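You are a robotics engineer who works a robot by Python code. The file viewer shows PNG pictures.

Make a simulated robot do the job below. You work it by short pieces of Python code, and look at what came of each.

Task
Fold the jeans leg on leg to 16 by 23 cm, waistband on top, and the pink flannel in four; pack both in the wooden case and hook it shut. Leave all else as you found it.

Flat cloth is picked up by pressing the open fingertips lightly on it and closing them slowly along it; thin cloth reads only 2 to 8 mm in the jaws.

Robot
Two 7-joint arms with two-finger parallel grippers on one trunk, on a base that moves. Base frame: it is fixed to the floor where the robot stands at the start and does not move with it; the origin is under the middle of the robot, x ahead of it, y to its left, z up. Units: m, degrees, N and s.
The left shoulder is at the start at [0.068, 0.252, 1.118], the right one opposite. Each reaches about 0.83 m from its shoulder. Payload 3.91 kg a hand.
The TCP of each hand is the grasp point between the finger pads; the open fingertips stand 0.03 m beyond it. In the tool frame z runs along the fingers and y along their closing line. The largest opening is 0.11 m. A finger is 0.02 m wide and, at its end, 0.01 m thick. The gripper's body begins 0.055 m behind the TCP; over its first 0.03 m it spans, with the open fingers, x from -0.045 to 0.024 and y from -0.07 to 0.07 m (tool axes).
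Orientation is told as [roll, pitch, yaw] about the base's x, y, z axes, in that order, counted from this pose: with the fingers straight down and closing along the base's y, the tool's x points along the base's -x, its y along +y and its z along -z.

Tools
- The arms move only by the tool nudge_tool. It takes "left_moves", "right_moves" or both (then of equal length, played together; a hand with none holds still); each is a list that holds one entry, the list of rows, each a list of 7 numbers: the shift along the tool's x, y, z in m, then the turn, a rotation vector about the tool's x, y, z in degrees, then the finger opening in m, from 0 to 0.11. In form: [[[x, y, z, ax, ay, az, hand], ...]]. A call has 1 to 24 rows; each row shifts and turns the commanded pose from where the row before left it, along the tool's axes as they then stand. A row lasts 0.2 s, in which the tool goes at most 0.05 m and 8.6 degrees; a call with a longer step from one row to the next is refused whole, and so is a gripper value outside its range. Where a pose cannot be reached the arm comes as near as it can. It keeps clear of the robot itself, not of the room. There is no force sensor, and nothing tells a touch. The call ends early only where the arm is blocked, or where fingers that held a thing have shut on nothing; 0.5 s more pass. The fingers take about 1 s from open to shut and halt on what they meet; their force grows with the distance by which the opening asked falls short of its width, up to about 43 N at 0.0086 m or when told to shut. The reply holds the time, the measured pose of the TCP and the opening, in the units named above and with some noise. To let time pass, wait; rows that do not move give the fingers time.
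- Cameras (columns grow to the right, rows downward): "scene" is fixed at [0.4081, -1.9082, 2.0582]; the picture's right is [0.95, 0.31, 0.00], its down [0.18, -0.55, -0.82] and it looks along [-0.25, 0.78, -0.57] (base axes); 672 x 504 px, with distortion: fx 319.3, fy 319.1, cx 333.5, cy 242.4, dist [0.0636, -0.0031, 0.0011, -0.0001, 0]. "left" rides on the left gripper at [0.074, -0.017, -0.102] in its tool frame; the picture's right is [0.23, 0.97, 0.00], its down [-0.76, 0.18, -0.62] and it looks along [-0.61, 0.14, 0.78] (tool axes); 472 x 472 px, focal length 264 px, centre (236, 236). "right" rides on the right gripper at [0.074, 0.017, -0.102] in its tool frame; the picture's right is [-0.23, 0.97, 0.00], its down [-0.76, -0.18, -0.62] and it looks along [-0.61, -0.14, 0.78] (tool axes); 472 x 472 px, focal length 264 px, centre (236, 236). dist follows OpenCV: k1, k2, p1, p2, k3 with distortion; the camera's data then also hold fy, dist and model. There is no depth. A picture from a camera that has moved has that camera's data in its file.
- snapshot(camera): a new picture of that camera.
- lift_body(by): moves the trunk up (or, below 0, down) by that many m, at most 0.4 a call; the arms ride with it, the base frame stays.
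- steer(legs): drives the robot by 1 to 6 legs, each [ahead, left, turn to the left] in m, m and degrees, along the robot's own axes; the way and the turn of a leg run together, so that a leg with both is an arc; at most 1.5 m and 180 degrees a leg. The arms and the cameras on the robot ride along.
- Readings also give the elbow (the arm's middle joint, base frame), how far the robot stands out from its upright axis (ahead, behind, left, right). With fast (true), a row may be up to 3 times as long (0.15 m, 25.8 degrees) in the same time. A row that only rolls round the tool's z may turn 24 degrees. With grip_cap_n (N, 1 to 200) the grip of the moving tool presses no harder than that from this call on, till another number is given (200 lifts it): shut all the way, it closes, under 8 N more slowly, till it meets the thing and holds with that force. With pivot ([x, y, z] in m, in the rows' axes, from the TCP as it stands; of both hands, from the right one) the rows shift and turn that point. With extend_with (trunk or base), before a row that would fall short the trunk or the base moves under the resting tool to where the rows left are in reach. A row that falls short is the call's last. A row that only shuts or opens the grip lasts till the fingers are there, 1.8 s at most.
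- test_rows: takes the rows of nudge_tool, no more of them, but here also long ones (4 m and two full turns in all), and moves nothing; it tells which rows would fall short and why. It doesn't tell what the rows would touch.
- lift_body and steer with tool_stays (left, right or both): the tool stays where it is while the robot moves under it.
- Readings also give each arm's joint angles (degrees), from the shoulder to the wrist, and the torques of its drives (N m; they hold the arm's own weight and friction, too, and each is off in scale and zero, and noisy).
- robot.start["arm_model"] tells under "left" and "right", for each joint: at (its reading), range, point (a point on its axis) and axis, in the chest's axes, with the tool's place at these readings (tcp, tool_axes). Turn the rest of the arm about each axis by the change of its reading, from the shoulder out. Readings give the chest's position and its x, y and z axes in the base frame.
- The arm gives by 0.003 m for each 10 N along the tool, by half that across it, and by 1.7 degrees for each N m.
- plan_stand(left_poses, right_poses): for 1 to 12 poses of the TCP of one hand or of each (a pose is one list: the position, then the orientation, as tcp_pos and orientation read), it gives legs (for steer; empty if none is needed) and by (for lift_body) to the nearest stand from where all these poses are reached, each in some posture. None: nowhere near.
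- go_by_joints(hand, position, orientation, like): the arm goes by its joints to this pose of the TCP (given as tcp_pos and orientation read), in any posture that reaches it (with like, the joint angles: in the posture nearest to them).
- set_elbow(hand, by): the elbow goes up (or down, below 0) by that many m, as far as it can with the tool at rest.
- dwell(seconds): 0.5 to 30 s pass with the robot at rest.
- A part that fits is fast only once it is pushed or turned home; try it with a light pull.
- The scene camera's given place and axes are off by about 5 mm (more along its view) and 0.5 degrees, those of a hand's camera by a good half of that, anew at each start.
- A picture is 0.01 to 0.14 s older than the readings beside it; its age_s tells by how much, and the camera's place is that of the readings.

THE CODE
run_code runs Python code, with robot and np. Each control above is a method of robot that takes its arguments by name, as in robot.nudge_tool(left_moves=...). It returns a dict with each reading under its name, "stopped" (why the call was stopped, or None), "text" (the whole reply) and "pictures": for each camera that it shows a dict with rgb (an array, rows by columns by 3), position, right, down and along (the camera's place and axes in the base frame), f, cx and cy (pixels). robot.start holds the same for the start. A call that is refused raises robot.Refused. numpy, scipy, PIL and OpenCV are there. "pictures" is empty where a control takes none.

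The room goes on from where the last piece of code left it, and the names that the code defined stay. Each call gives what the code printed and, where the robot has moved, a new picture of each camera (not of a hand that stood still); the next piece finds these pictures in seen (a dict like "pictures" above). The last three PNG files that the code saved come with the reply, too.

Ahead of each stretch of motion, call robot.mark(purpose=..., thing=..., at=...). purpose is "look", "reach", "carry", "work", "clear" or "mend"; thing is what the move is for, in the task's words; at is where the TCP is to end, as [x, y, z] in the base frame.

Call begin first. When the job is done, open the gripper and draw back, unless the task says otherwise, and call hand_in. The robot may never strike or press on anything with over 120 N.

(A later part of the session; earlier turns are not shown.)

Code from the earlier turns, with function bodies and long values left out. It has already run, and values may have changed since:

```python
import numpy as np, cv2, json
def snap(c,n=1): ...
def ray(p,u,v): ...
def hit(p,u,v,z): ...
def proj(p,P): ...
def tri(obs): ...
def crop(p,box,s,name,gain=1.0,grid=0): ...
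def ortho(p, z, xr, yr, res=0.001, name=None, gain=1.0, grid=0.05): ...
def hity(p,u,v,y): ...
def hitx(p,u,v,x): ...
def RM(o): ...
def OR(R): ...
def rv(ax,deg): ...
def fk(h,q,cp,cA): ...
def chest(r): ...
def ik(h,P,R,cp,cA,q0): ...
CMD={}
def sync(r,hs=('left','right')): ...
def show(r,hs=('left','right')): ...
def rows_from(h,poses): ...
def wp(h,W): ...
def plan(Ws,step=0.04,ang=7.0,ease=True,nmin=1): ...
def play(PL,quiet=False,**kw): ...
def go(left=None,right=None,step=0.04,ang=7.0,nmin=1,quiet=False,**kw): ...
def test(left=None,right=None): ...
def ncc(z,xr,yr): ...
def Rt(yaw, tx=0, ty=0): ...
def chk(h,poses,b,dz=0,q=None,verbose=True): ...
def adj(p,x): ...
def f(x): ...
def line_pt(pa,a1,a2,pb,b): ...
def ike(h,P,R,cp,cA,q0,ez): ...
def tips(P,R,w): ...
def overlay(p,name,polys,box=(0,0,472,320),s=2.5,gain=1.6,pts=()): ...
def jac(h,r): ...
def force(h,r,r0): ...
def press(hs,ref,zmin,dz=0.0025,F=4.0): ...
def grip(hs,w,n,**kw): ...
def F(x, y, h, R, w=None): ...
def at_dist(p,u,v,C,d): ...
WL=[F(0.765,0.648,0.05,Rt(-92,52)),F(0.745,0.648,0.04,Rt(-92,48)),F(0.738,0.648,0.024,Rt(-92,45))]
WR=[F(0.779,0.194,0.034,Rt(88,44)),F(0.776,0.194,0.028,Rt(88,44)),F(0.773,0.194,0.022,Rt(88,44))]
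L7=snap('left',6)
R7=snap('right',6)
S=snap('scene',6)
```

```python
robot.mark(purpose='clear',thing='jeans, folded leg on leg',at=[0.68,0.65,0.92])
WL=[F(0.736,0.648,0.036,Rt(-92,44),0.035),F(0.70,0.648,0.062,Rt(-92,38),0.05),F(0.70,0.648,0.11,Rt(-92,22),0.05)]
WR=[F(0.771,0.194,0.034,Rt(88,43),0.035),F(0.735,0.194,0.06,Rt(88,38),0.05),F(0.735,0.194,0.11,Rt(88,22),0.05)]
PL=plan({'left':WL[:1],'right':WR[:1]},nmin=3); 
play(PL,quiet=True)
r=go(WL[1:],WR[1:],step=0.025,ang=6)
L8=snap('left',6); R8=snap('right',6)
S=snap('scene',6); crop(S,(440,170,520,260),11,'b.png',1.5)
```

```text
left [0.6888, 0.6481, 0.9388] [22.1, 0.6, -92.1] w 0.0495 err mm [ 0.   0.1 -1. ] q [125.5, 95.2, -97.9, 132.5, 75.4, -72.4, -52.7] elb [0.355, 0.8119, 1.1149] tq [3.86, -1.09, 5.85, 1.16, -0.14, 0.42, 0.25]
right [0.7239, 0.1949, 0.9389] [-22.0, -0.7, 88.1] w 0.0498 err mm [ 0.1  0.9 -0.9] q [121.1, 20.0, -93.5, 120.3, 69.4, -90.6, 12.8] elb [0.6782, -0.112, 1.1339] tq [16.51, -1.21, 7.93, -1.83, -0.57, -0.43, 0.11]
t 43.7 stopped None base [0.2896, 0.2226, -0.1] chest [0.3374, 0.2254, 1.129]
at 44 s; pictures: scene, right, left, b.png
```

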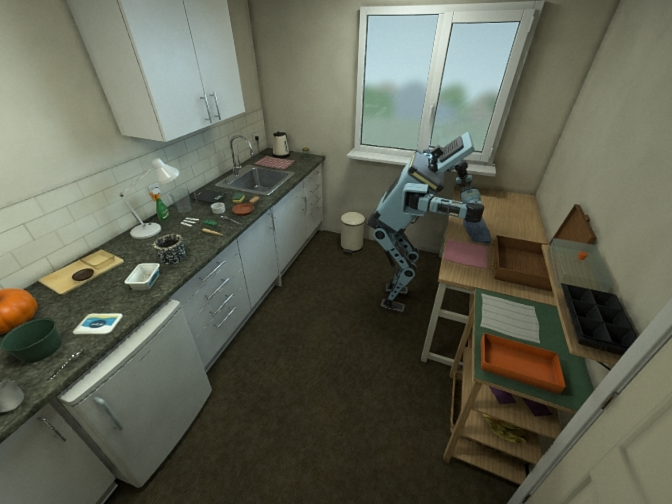

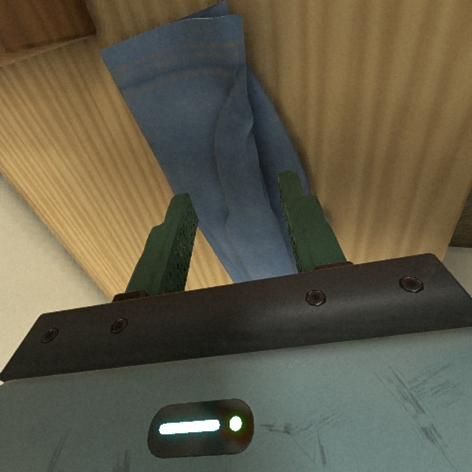

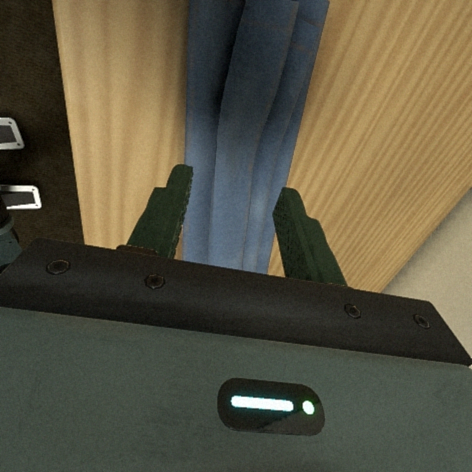

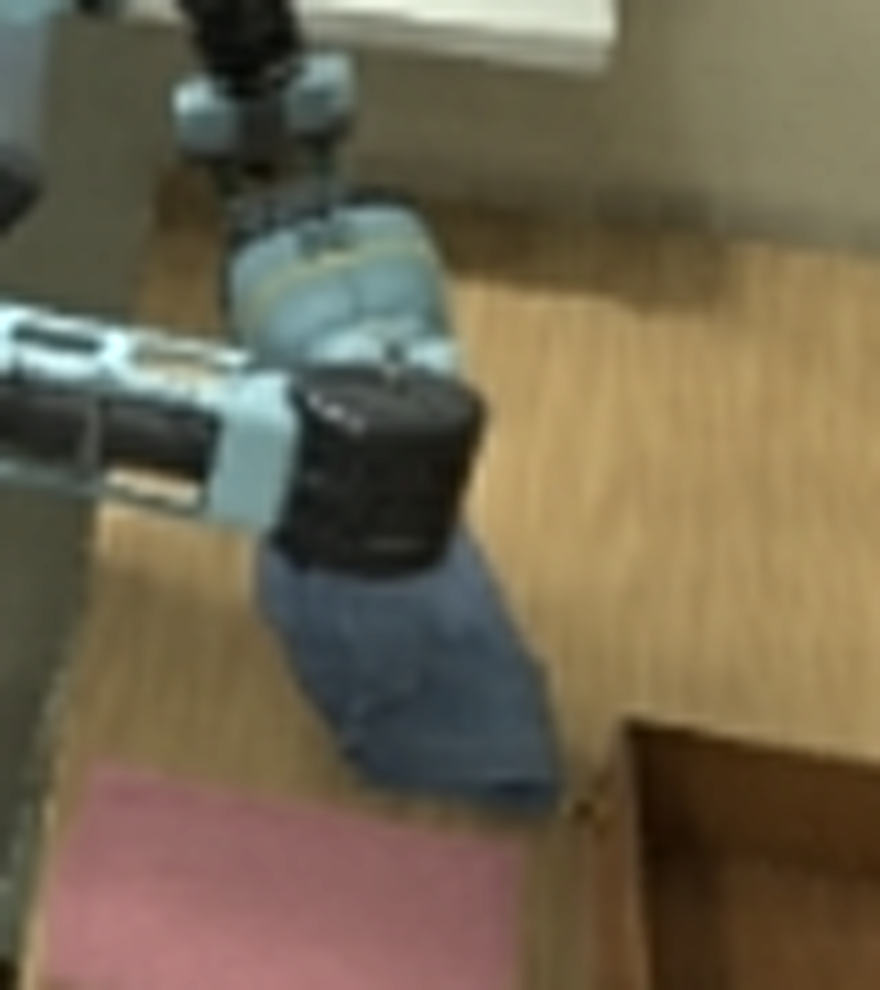

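```python
L8=snap('left',10); R8=snap('right',10)
def enh(p,box,s,name,lo=2,hi=98):
    x0,y0,x1,y1=box; a=p['rgb'][y0:y1,x0:x1].astype(float)
    g=a[...,2]; m=(a[...,2]>a[...,0]*1.15)&(a[...,2]>a[...,1]*1.08)
    l,h=np.percentile(g[m],[lo,hi]) if m.sum()>50 else (0,255)
    b=np.clip((a-l*0.6)/(h*1.05-l*0.6)*255,0,255).astype(np.uint8); q=p['rgb'].copy(); q[y0:y1,x0:x1]=b; crop(q,box,s,name,1.0,20)
enh(L8,(140,0,380,280),4,'a.png'); enh(R8,(80,0,340,290),4,'b.png')
```

```text
at 44 s; pictures: a.png, b.png
```

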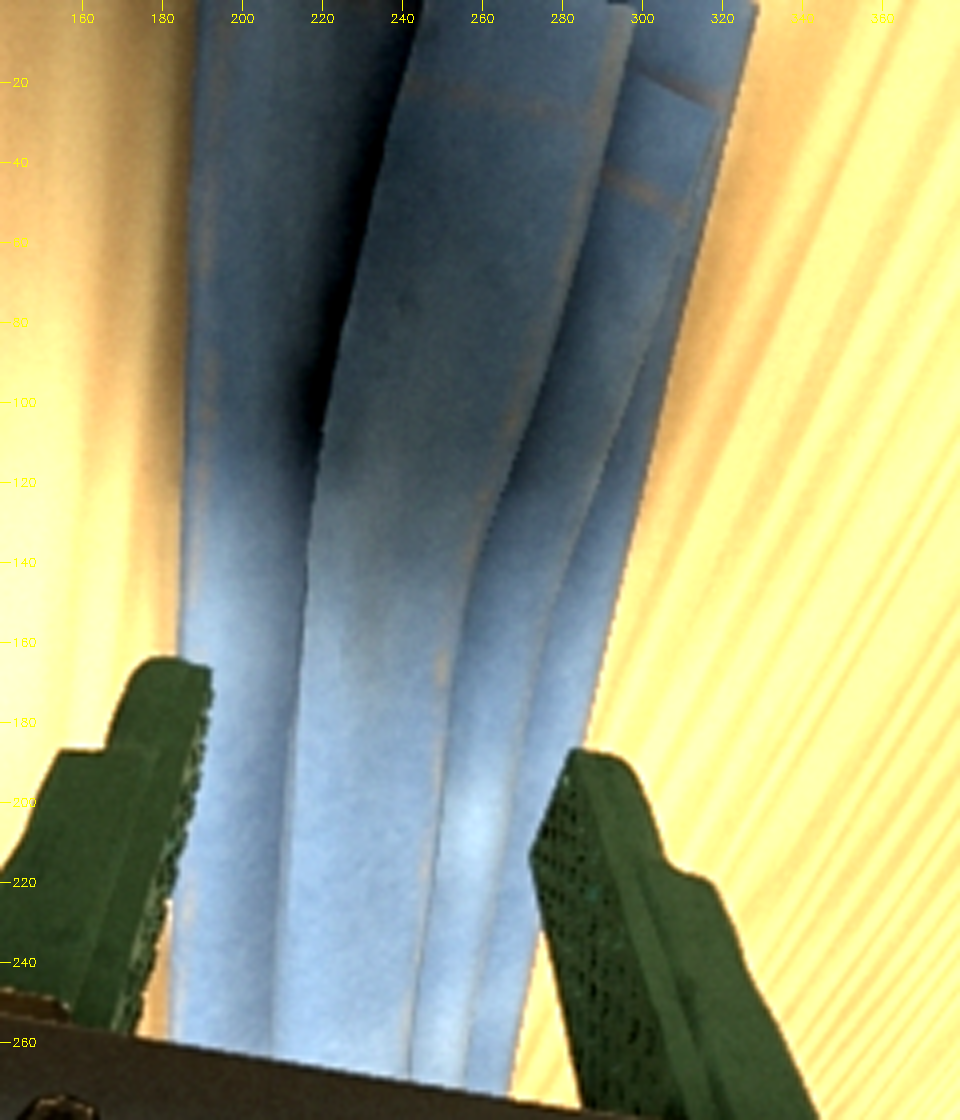

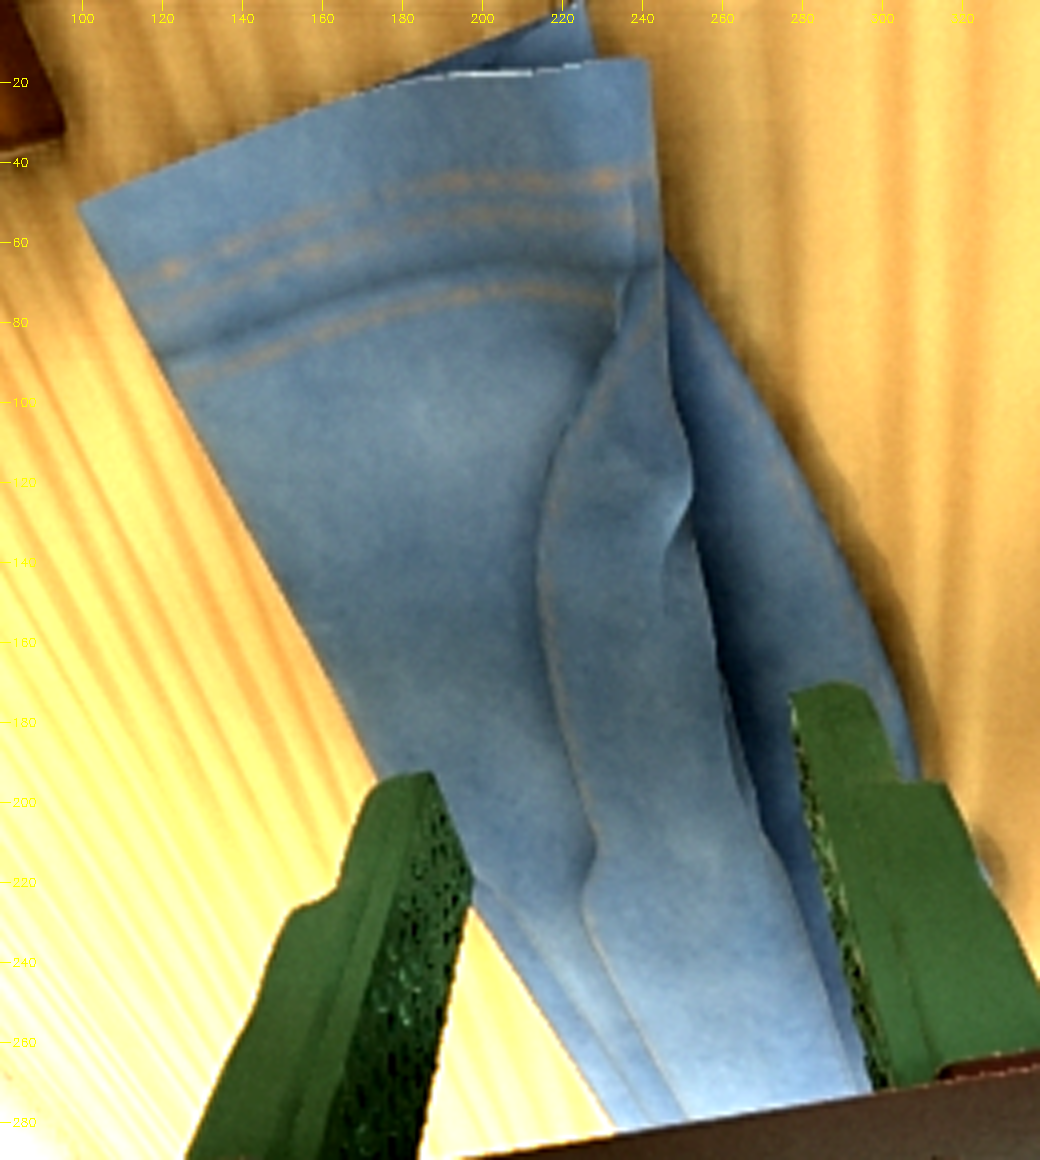

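```python
def hs(p,pts,z): return [tuple(hit(p,u,v,z).round(3)[:2].tolist()) for u,v in pts]
print('L flap edge',hs(L8,[(295,10),(275,80),(260,130),(252,170),(247,220),(242,265)],0.82))
print('L upper inner',hs(L8,[(320,30),(300,90),(280,140),(268,200),(256,268)],0.813))
print('L lower inner',hs(L8,[(328,3),(305,100),(288,180),(267,270)],0.806))
print('L flap fold',hs(L8,[(245,0),(225,85),(216,150),(208,260)],0.822))
print('L lower outer',hs(L8,[(189,0),(184,160),(182,255)],0.806))
print('R flap edge',hs(R8,[(234,80),(216,125),(217,170),(228,212),(226,228),(250,277)],0.82))
print('R fold',hs(R8,[(99,51),(130,110),(172,192),(198,226),(232,280)],0.812))
print('R upper inner',hs(R8,[(200,222),(220,245),(243,279)],0.813))
print('R flap fold',hs(R8,[(241,15),(246,90),(252,120),(262,185),(275,215),(296,270)],0.822))
print('R lower outer',hs(R8,[(225,2),(246,62),(285,125),(308,190),(327,220)],0.806))
```

```text
L flap edge [(0.763, 0.738), (0.761, 0.695), (0.759, 0.656), (0.76, 0.618), (0.77, 0.556), (0.781, 0.482)]
L upper inner [(0.793, 0.732), (0.792, 0.69), (0.787, 0.646), (0.795, 0.577), (0.81, 0.462)]
L lower inner [(0.798, 0.748), (0.806, 0.681), (0.818, 0.598), (0.837, 0.445)]
L flap fold [(0.724, 0.735), (0.719, 0.687), (0.72, 0.637), (0.73, 0.502)]
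L lower outer [(0.693, 0.729), (0.697, 0.62), (0.703, 0.5)]
R flap edge [(0.76, 0.153), (0.786, 0.183), (0.799, 0.224), (0.803, 0.275), (0.813, 0.298), (0.804, 0.384)]
R fold [(0.881, 0.108), (0.879, 0.158), (0.875, 0.252), (0.859, 0.303), (0.841, 0.406)]
R upper inner [(0.853, 0.296), (0.837, 0.334), (0.821, 0.399)]
R flap fold [(0.743, 0.118), (0.751, 0.161), (0.751, 0.183), (0.756, 0.242), (0.749, 0.277), (0.738, 0.358)]
R lower outer [(0.759, 0.108), (0.753, 0.145), (0.73, 0.196), (0.718, 0.259), (0.702, 0.295)]
at 44 s; pictures: none, as the robot has not moved
```

```python
robot.mark(purpose='mend',thing='turned-back outer seam of the jeans',at=[0.83,0.32,0.85])
WL=[F(0.76,0.63,0.095,Rt(-30,12),0.09),F(0.792,0.62,0.045,Rt(0,8),0.11)]
WR=[F(0.80,0.28,0.095,Rt(30,12),0.09),F(0.836,0.315,0.045,Rt(0,8),0.11)]
test(WL,WR)
r=go(WL,WR,ang=8)
L9=snap('left',8); R9=snap('right',8)
for h,p,n in(('left',L9,'a.png'),('right',R9,'b.png')):
    P,R,w=CMD[h]; overlay(p,n,tips(P-[0,0,0.032],R,w),gain=1.8)
```

```text
every row is in reach
left [0.7881, 0.6203, 0.8758] [0.1, -8.0, -0.1] w 0.1077 err mm [ 0.3  0.3 -0.9] q [118.9, 69.1, -100.1, 105.8, 82.5, -74.4, 37.8] elb [0.501, 0.778, 1.115] tq [9.07, -0.61, 6.46, 0.92, -0.04, 0.27, 0.2]
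right [0.8324, 0.315, 0.8754] [-0.1, -7.8, 0.0] w 0.1077 err mm [ 0.6  0.  -1.3] q [107.8, -5.4, -84.5, 66.3, 70.4, -89.2, 71.0] elb [0.679, 0.0339, 1.0619] tq [19.53, -2.69, 7.42, -0.19, -0.37, -0.2, 0.03]
t 46.9 stopped None base [0.2896, 0.2226, -0.1] chest [0.3376, 0.2254, 1.1282]
at 47 s; pictures: scene, right, left, a.png, b.png
```

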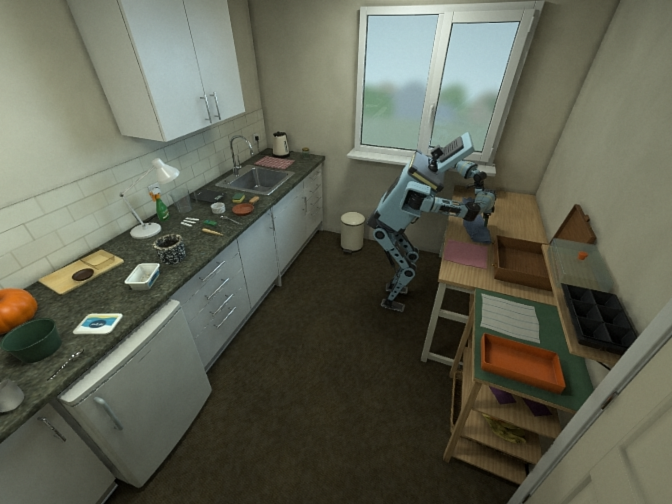

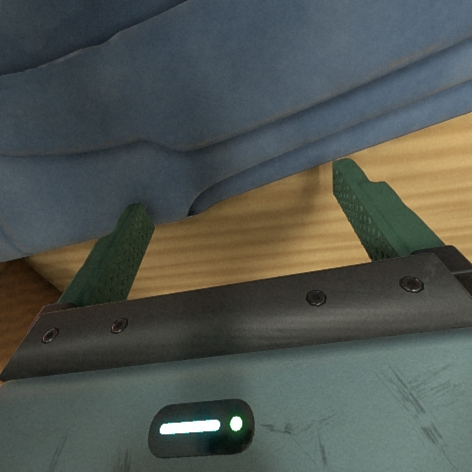

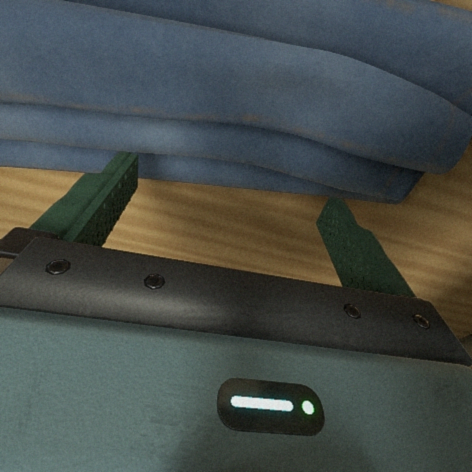

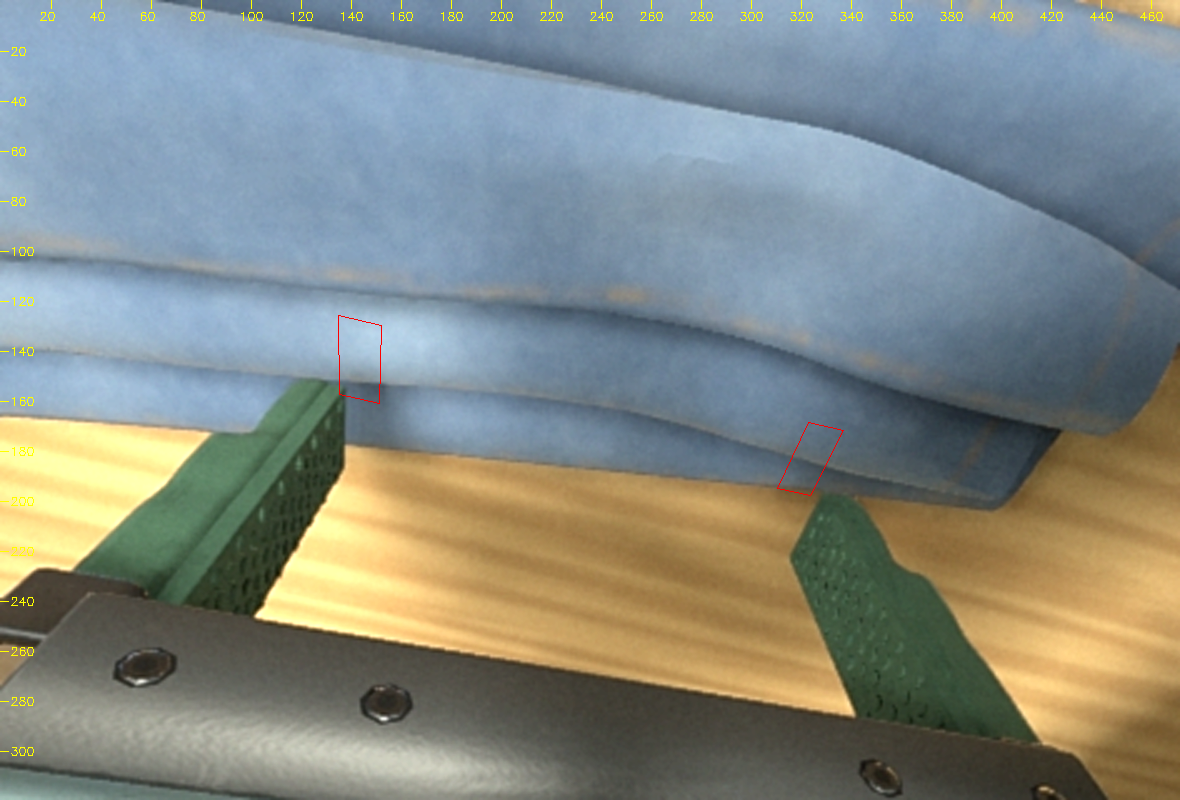

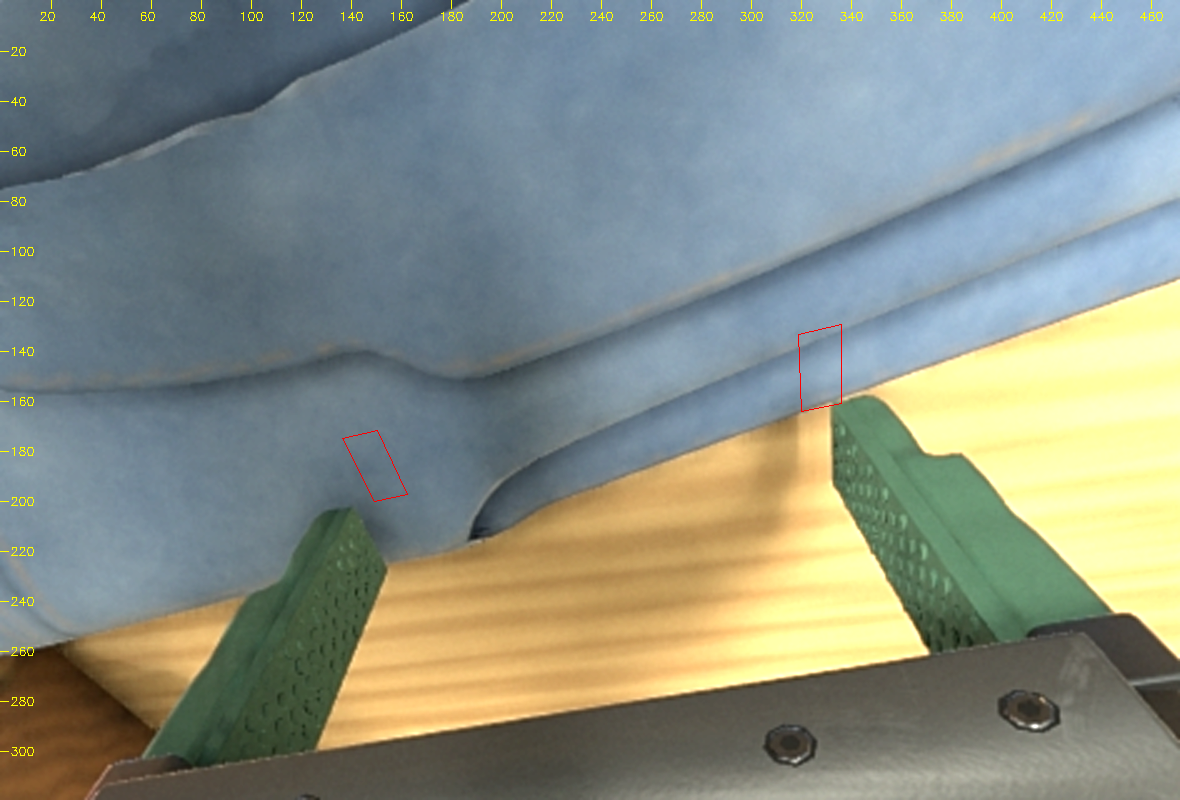

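```python
def curve_z(pa,pt,pb,poly,zs=np.arange(0.795,0.87,0.0005)):
    poly=np.array(poly,float); best=None
    for z in zs:
        X=hit(pa,*pt,z); q=proj(pb,X)[0]
        a,b=poly[:-1],poly[1:]; t=np.clip(((q-a)*(b-a)).sum(1)/((b-a)**2).sum(1),0,1); d=np.linalg.norm(a+t[:,None]*(b-a)-q,axis=1).min()
        if best is None or d<best[0]: best=(d,X)
    return best[1].round(3),round(best[0],1)
fe=[(297,0),(290,35),(275,80),(260,130),(252,170),(247,220),(242,265)]; ui=[(321,28),(300,90),(280,140),(268,200),(256,268)]; li=[(328,3),(305,100),(288,180),(267,270)]
print('flap',[curve_z(L9,pt,L8,fe) for pt in[(40,104),(140,115),(260,128),(330,149),(400,168)]])
print('upper inner',[curve_z(L9,pt,L8,ui) for pt in[(40,143),(140,152),(260,166),(330,185)]])
print('lower inner',[curve_z(L9,pt,L8,li) for pt in[(40,168),(150,179),(260,189),(380,201)]])
fe=[(234,80),(216,125),(214,145),(217,170),(228,212),(226,228),(250,277)]
print('R flap',[curve_z(R9,pt,R8,fe) for pt in[(20,156),(80,153),(143,140),(185,151),(300,108)]])
print('R fold',[curve_z(R9,pt,R8,[(99,51),(130,110),(172,192),(198,226),(232,280)]) for pt in[(10,258),(80,243),(170,220),(260,181)]])
print('R upper inner',[curve_z(R9,pt,R8,[(200,222),(220,245),(243,279)]) for pt in[(215,183),(260,163),(320,137)]])
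```

```text
flap [(array([0.79 , 0.494, 0.799]), np.float64(0.0)), (array([0.784, 0.553, 0.795]), np.float64(0.5)), (array([0.773, 0.63 , 0.796]), np.float64(0.0)), (array([0.777, 0.682, 0.795]), np.float64(1.2)), (array([0.777, 0.736, 0.797]), np.float64(0.0))]
upper inner [(array([0.821, 0.483, 0.795]), np.float64(1.2)), (array([0.811, 0.552, 0.795]), np.float64(0.9)), (array([0.801, 0.639, 0.795]), np.float64(1.3)), (array([0.798, 0.691, 0.804]), np.float64(0.0))]
lower inner [(array([0.843, 0.476, 0.795]), np.float64(0.9)), (array([0.833, 0.559, 0.795]), np.float64(0.9)), (array([0.821, 0.644, 0.795]), np.float64(1.2)), (array([0.808, 0.742, 0.795]), np.float64(1.4))]
R flap [(array([0.787, 0.213, 0.841]), np.float64(1.4)), (array([0.802, 0.226, 0.816]), np.float64(0.6)), (array([0.79 , 0.282, 0.851]), np.float64(0.0)), (array([0.811, 0.292, 0.828]), np.float64(2.4)), (array([0.805, 0.358, 0.822]), np.float64(0.0))]
R fold [(array([0.866, 0.12 , 0.826]), np.float64(0.0)), (array([0.872, 0.176, 0.817]), np.float64(0.0)), (array([0.867, 0.257, 0.818]), np.float64(0.0)), (array([0.848, 0.33 , 0.818]), np.float64(0.0))]
R upper inner [(array([0.84 , 0.301, 0.821]), np.float64(0.1)), (array([0.838, 0.332, 0.812]), np.float64(0.0)), (array([0.83 , 0.371, 0.81 ]), np.float64(0.0))]
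at 47 s; pictures: none, as the robot has not moved
```

```python
r=go([F(0.794,0.62,0.019,Rt(0,8))],[F(0.826,0.315,0.019,Rt(0,8))],step=0.015); ra=r
def press(hs,ref,zmin,dz=0.0025,F=4.0,E=1.8):
    act=list(hs); r=None; e0={h:ref[h+'_tcp_pos'][2]-CMD[h][0][2] for h in hs}
    while act:
        W={h:[(CMD[h][0]-[0,0,dz],)] for h in act}
        r=go(quiet=True,**W)
        for h in list(act):
            f=force(h,r,ref); e=(r[h+'_tcp_pos'][2]-CMD[h][0][2]-e0[h])*1000
            print(h,'cmd',round(CMD[h][0][2],4),'is',r[h+'_tcp_pos'][2],'err %.1f'%e,f.round(1))
            if f[2]>F or e>E or CMD[h][0][2]-dz<zmin: act.remove(h)
    return r
r=press(('left','right'),ra,0.832,0.003,2.5,0.9)
L9=snap('left',4); R9=snap('right',4); crop(L9,(0,0,472,280),2.5,'a.png',1.8); crop(R9,(0,0,472,280),2.5,'b.png',1.8)
```

```text
left [0.7908, 0.6202, 0.8497] [0.1, -8.1, -0.2] w 0.1077 err mm [ 1.   0.2 -1. ] q [115.8, 68.0, -101.0, 104.2, 80.6, -71.0, 38.0] elb [0.507, 0.775, 1.107] tq [9.32, 0.33, 6.46, 1.45, -0.12, 0.31, 0.3]
right [0.8224, 0.3157, 0.8495] [-0.2, -7.9, 0.1] w 0.1077 err mm [ 0.6  0.7 -1.2] q [106.0, -4.9, -87.3, 67.8, 69.7, -86.7, 72.8] elb [0.677, 0.0319, 1.0511] tq [19.07, -2.95, 7.29, -0.71, -0.3, -0.23, 0.04]
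t 47.7 stopped None base [0.2897, 0.2226, -0.1] chest [0.3375, 0.2254, 1.1288]
left cmd 0.8477 is 0.8466 err -0.1 [-0.5 -0.1  0.1]
right cmd 0.8477 is 0.8471 err 0.6 [0.4 0.6 1. ]
left cmd 0.8447 is 0.8436 err -0.1 [-1.6 -0.3  1. ]
right cmd 0.8447 is 0.8434 err -0.1 [-0.2 -1.7  0. ]
left cmd 0.8417 is 0.8409 err 0.2 [-1.5 -0.4  1.1]
right cmd 0.8417 is 0.8406 err 0.1 [-0.2 -1.4  0.6]
left cmd 0.8387 is 0.8396 err 1.9 [-0.3  0.3  1.7]
right cmd 0.8387 is 0.8384 err 0.9 [ 1.6  1.5 -0.4]
at 50 s; pictures: scene, right, left, a.png, b.png
```

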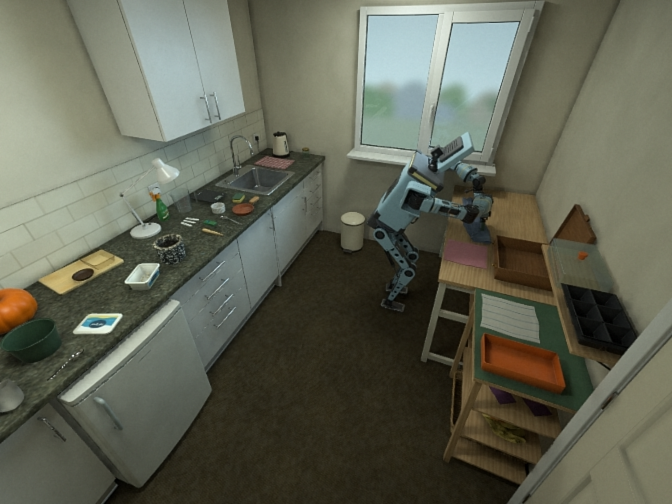

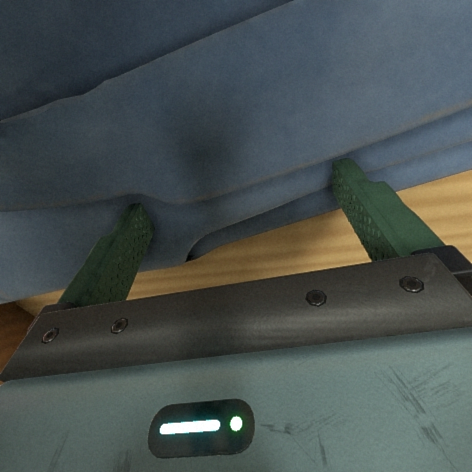

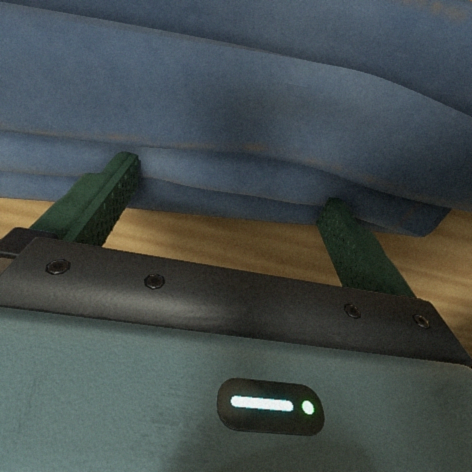

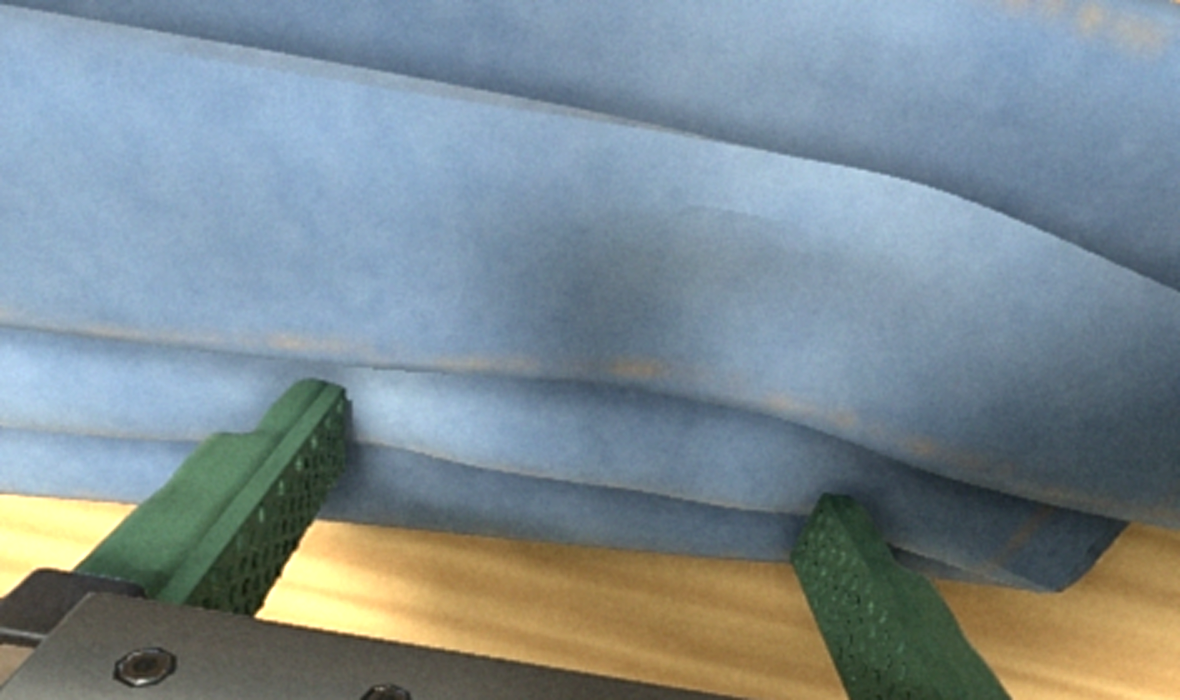

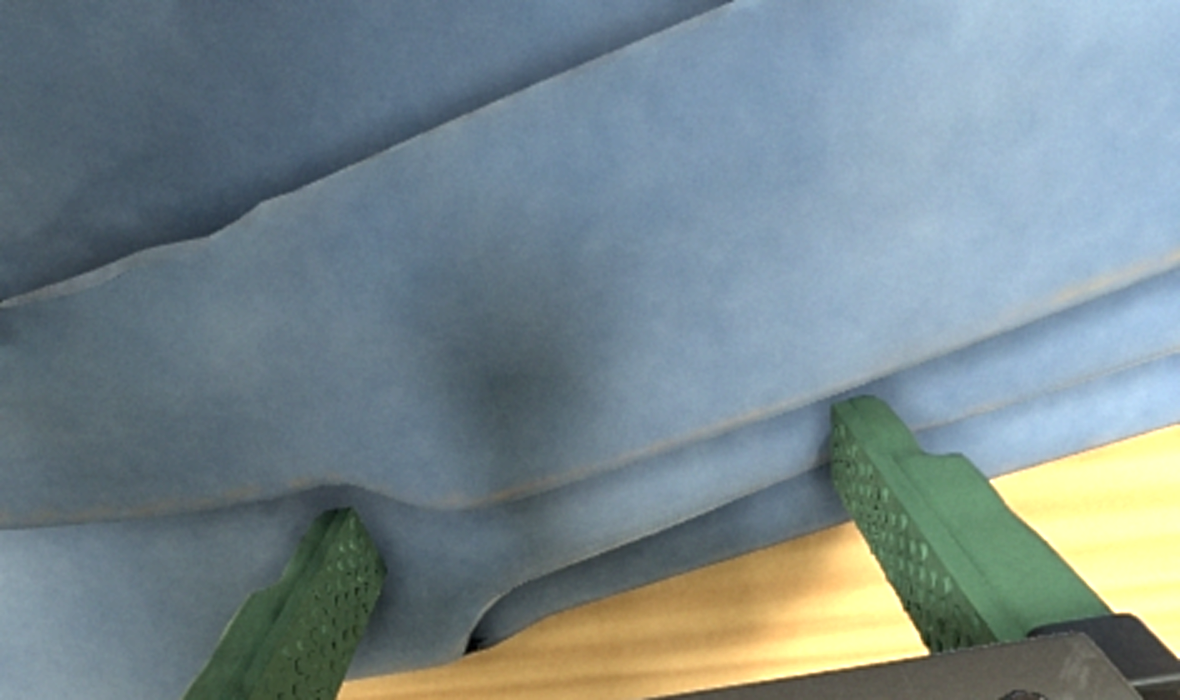

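```python
PLs=CMD['left'][0].copy(); PRs=CMD['right'][0].copy()
r=go([([PLs[0],0.62,0.846],),([PLs[0]-0.045,0.62,0.847],)],[([PRs[0],0.315,0.8445],),([PRs[0]-0.045,0.315,0.8455],)],step=0.008)
L9=snap('left',4); R9=snap('right',4); crop(L9,(0,0,472,280),2.5,'a.png',1.8); crop(R9,(0,0,472,280),2.5,'b.png',1.8)
```

```text
left [0.7451, 0.6195, 0.8463] [0.1, -8.0, -0.2] w 0.1077 err mm [ 0.3 -0.5 -0.7] q [115.6, 74.4, -102.1, 114.0, 77.6, -70.9, 41.8] elb [0.472, 0.7899, 1.1071] tq [8.38, 0.51, 6.22, 1.92, -0.02, 0.14, 0.31]
right [0.7775, 0.3154, 0.8441] [-0.1, -7.8, 0.1] w 0.1077 err mm [ 0.7  0.4 -1.4] q [104.1, -2.2, -87.7, 79.4, 67.7, -89.1, 81.3] elb [0.677, 0.0158, 1.039] tq [17.92, -3.81, 7.56, -0.62, -0.19, -0.28, 0.02]
t 52.0 stopped None base [0.2897, 0.2226, -0.1] chest [0.3375, 0.2254, 1.1287]
at 52 s; pictures: scene, right, left, a.png, b.png
```

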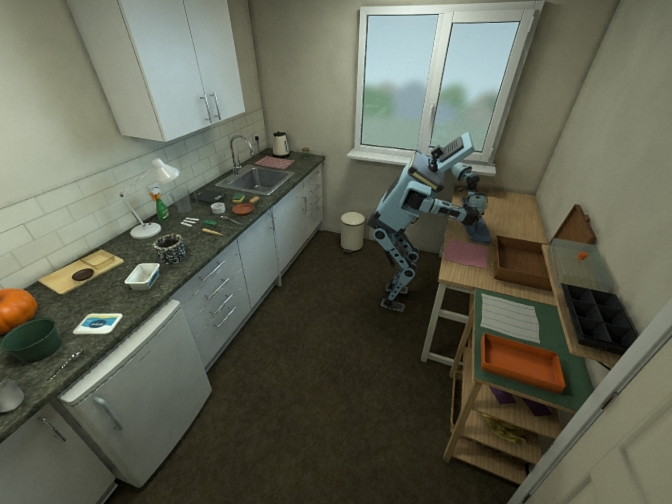

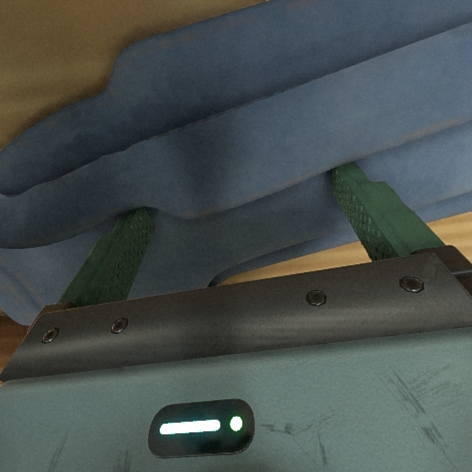

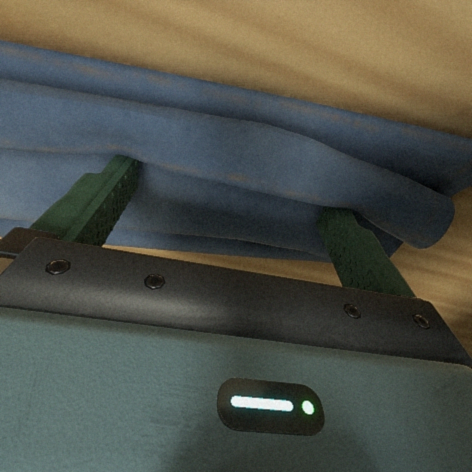

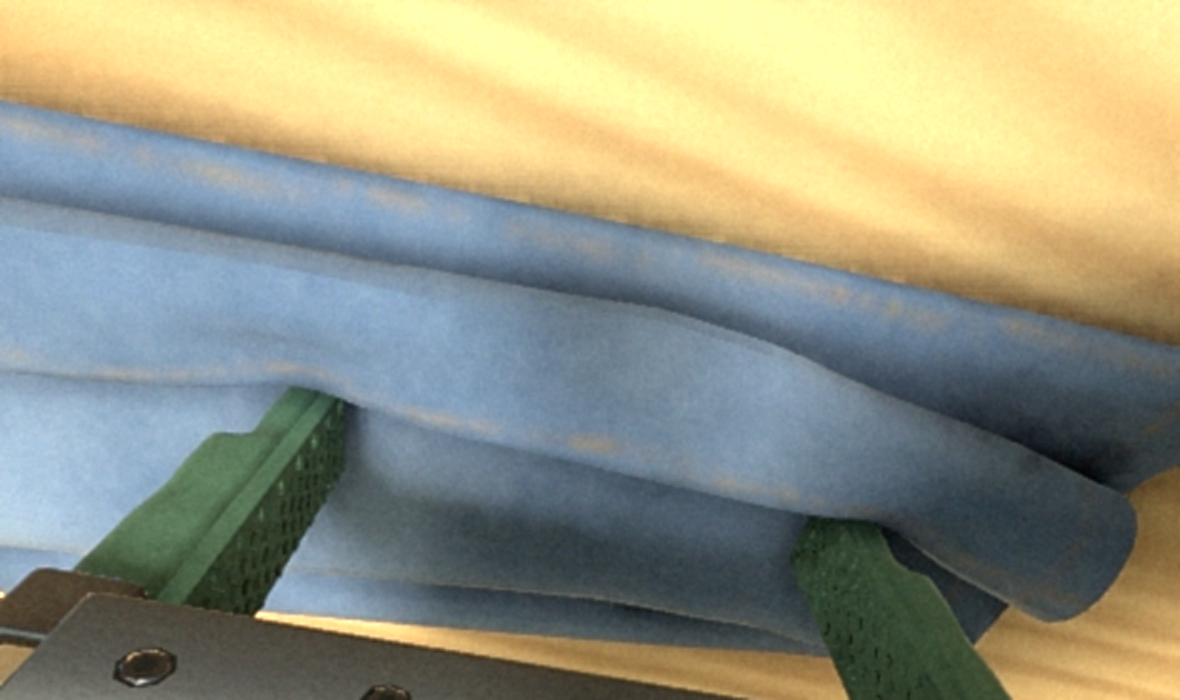

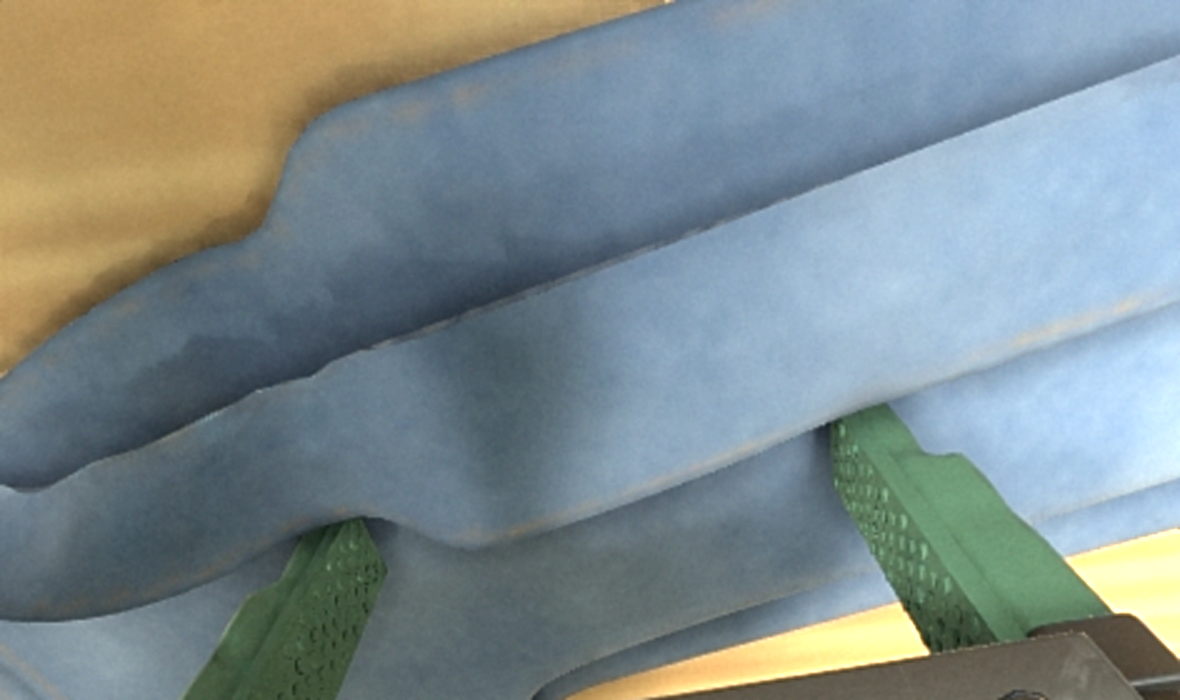

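```python
r=go([([0.70,0.62,0.850],)],[([0.712,0.315,0.849],)],step=0.009)
L9=snap('left',4); R9=snap('right',4); crop(L9,(0,0,472,280),2.5,'a.png',1.8); crop(R9,(0,0,472,280),2.5,'b.png',1.8)
```

```text
left [0.7006, 0.6203, 0.8496] [0.1, -8.0, -0.2] w 0.1074 err mm [ 0.6  0.3 -0.4] q [114.7, 81.1, -101.5, 123.0, 75.4, -72.0, 44.2] elb [0.435, 0.8018, 1.108] tq [6.38, -0.02, 5.62, 1.45, -0.01, 0.22, 0.23]
right [0.7115, 0.3153, 0.8484] [0.0, -7.8, 0.1] w 0.1077 err mm [-0.5  0.3 -0.6] q [103.1, -0.6, -88.8, 93.4, 67.1, -92.7, 93.2] elb [0.676, 0.007, 1.032] tq [16.25, -3.98, 8.1, -0.19, -0.3, -0.29, 0.06]
t 54.1 stopped None base [0.2897, 0.2226, -0.1] chest [0.3375, 0.2254, 1.1283]
at 54 s; pictures: scene, right, left, a.png, b.png
```

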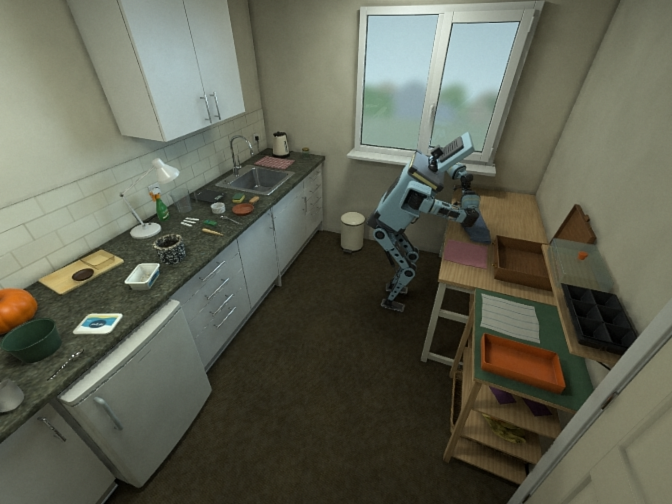

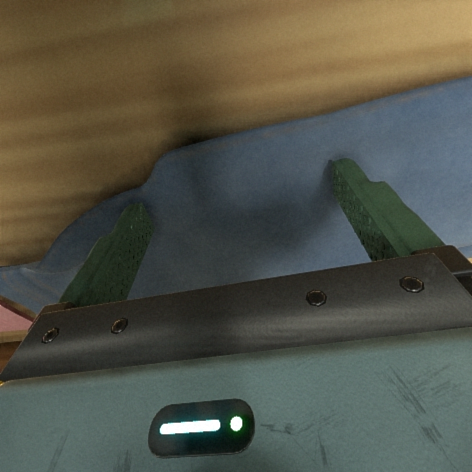

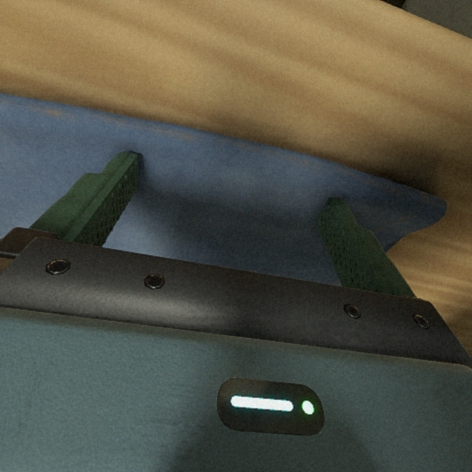

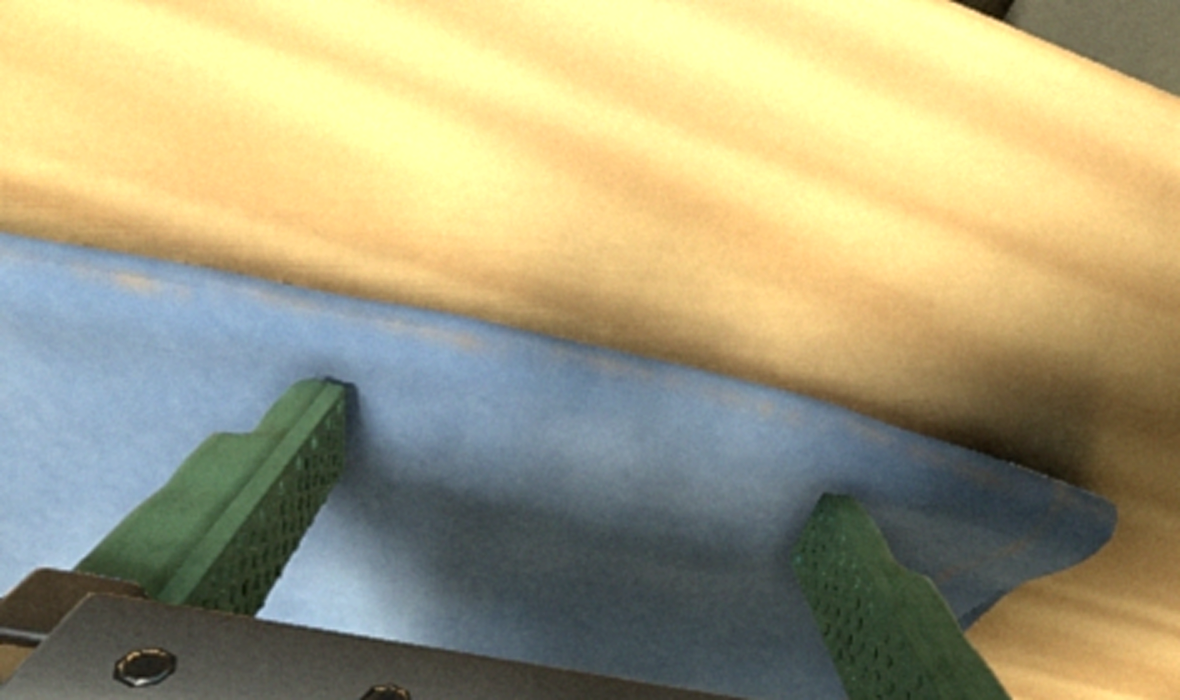

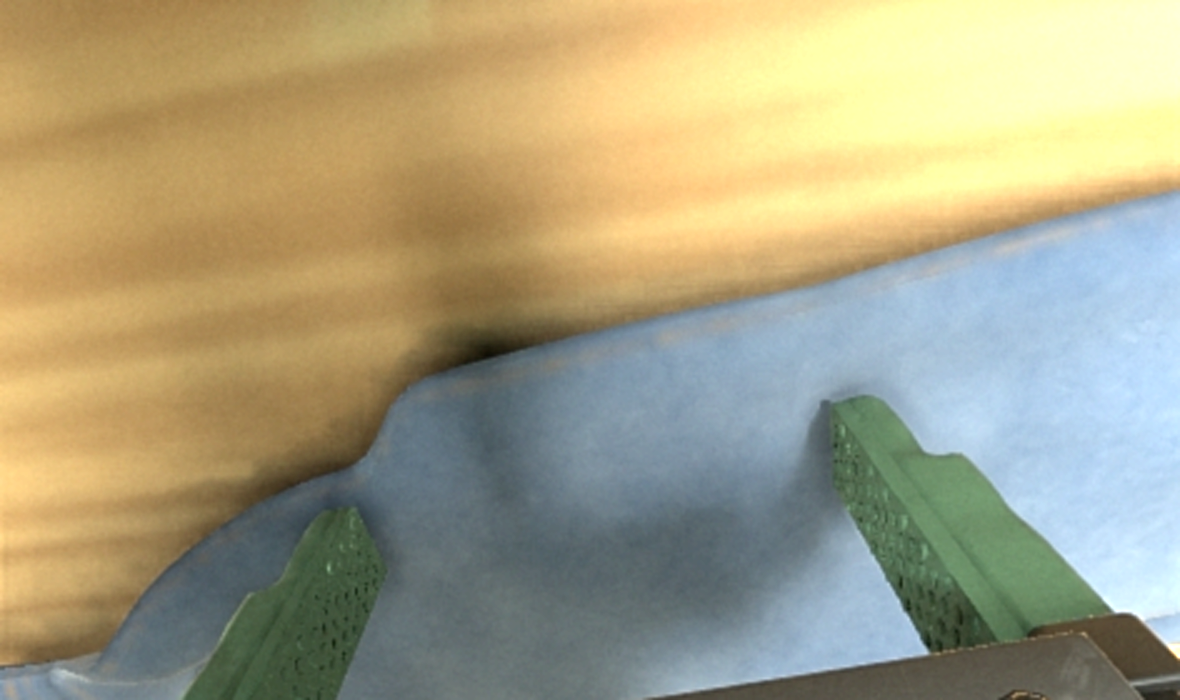

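```python
for z in (0.812,0.82):
    print(z,'L',hs(L9,[(0,92),(120,115),(240,140),(330,161),(446,205)],z))
    print(z,'R',hs(R9,[(2,267),(40,261),(70,222),(145,184),(165,154),(330,112),(470,77)],z))
S=snap('scene',8); crop(S,(440,170,520,260),11,'b.png',1.5)
```

```text
0.812 L [(0.68, 0.502), (0.678, 0.556), (0.677, 0.615), (0.677, 0.665), (0.687, 0.748)]
0.812 R [(0.742, 0.126), (0.743, 0.158), (0.714, 0.206), (0.699, 0.266), (0.684, 0.285), (0.682, 0.37), (0.682, 0.43)]
0.82 L [(0.676, 0.509), (0.674, 0.559), (0.673, 0.615), (0.673, 0.662), (0.683, 0.739)]
0.82 R [(0.735, 0.138), (0.736, 0.169), (0.708, 0.214), (0.694, 0.27), (0.68, 0.288), (0.679, 0.367), (0.678, 0.424)]
at 54 s; pictures: b.png
```

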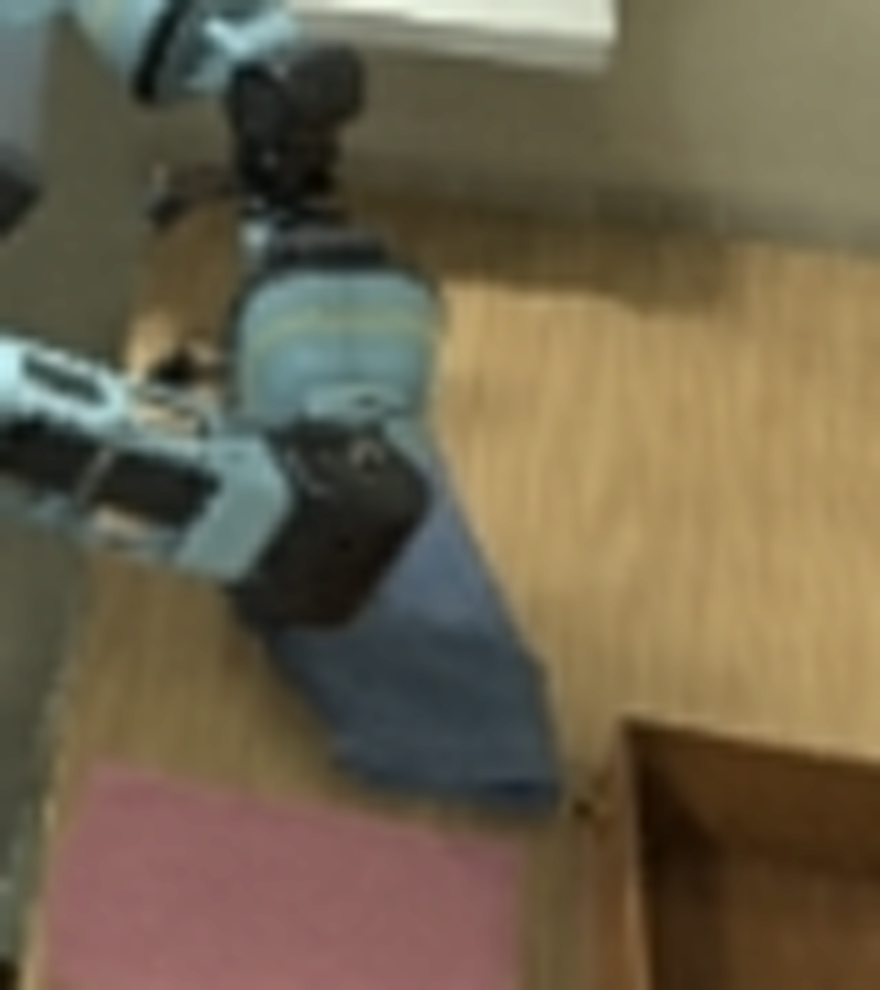

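```python
robot.mark(purpose='mend',thing='line up the upper leg of the jeans on the lower',at=[0.70,0.315,0.837])
WL=[F(0.685,0.62,0.028,Rt(0,5)),F(0.655,0.62,0.024,Rt(0,2)),F(0.652,0.62,0.008,Rt(0,0))]
WR=[F(0.697,0.315,0.028,Rt(3,5)),F(0.667,0.315,0.024,Rt(7,2)),F(0.664,0.315,0.005,Rt(7.5,0))]
r=go(WL,WR,step=0.018,quiet=True)
r=go([F(0.687,0.62,0.008,Rt(0,0))],[F(0.701,0.315,0.005,Rt(7.5,0))],step=0.008)
L9=snap('left',4); R9=snap('right',4); crop(L9,(0,0,472,280),2.5,'a.png',1.8); crop(R9,(0,0,472,280),2.5,'b.png',1.8)
```

```text
left [0.6874, 0.62, 0.8398] [0.0, 0.0, -0.2] w 0.1077 err mm [ 0.4  0.  -0.2] q [116.5, 78.7, -104.9, 120.0, 81.2, -75.9, 42.2] elb [0.4479, 0.798, 1.109] tq [6.32, 0.17, 5.67, 1.7, -0.12, 0.19, 0.32]
right [0.7001, 0.3153, 0.8361] [0.2, -0.2, 7.6] w 0.1077 err mm [-0.9  0.3 -0.9] q [101.4, -0.6, -88.2, 90.4, 72.9, -91.7, 82.9] elb [0.6732, 0.007, 1.0241] tq [17.04, -3.6, 7.83, -0.18, -0.44, -0.26, 0.05]
t 57.1 stopped None base [0.2896, 0.2226, -0.1] chest [0.3372, 0.2255, 1.1293]
at 57 s; pictures: scene, right, left, a.png, b.png
```

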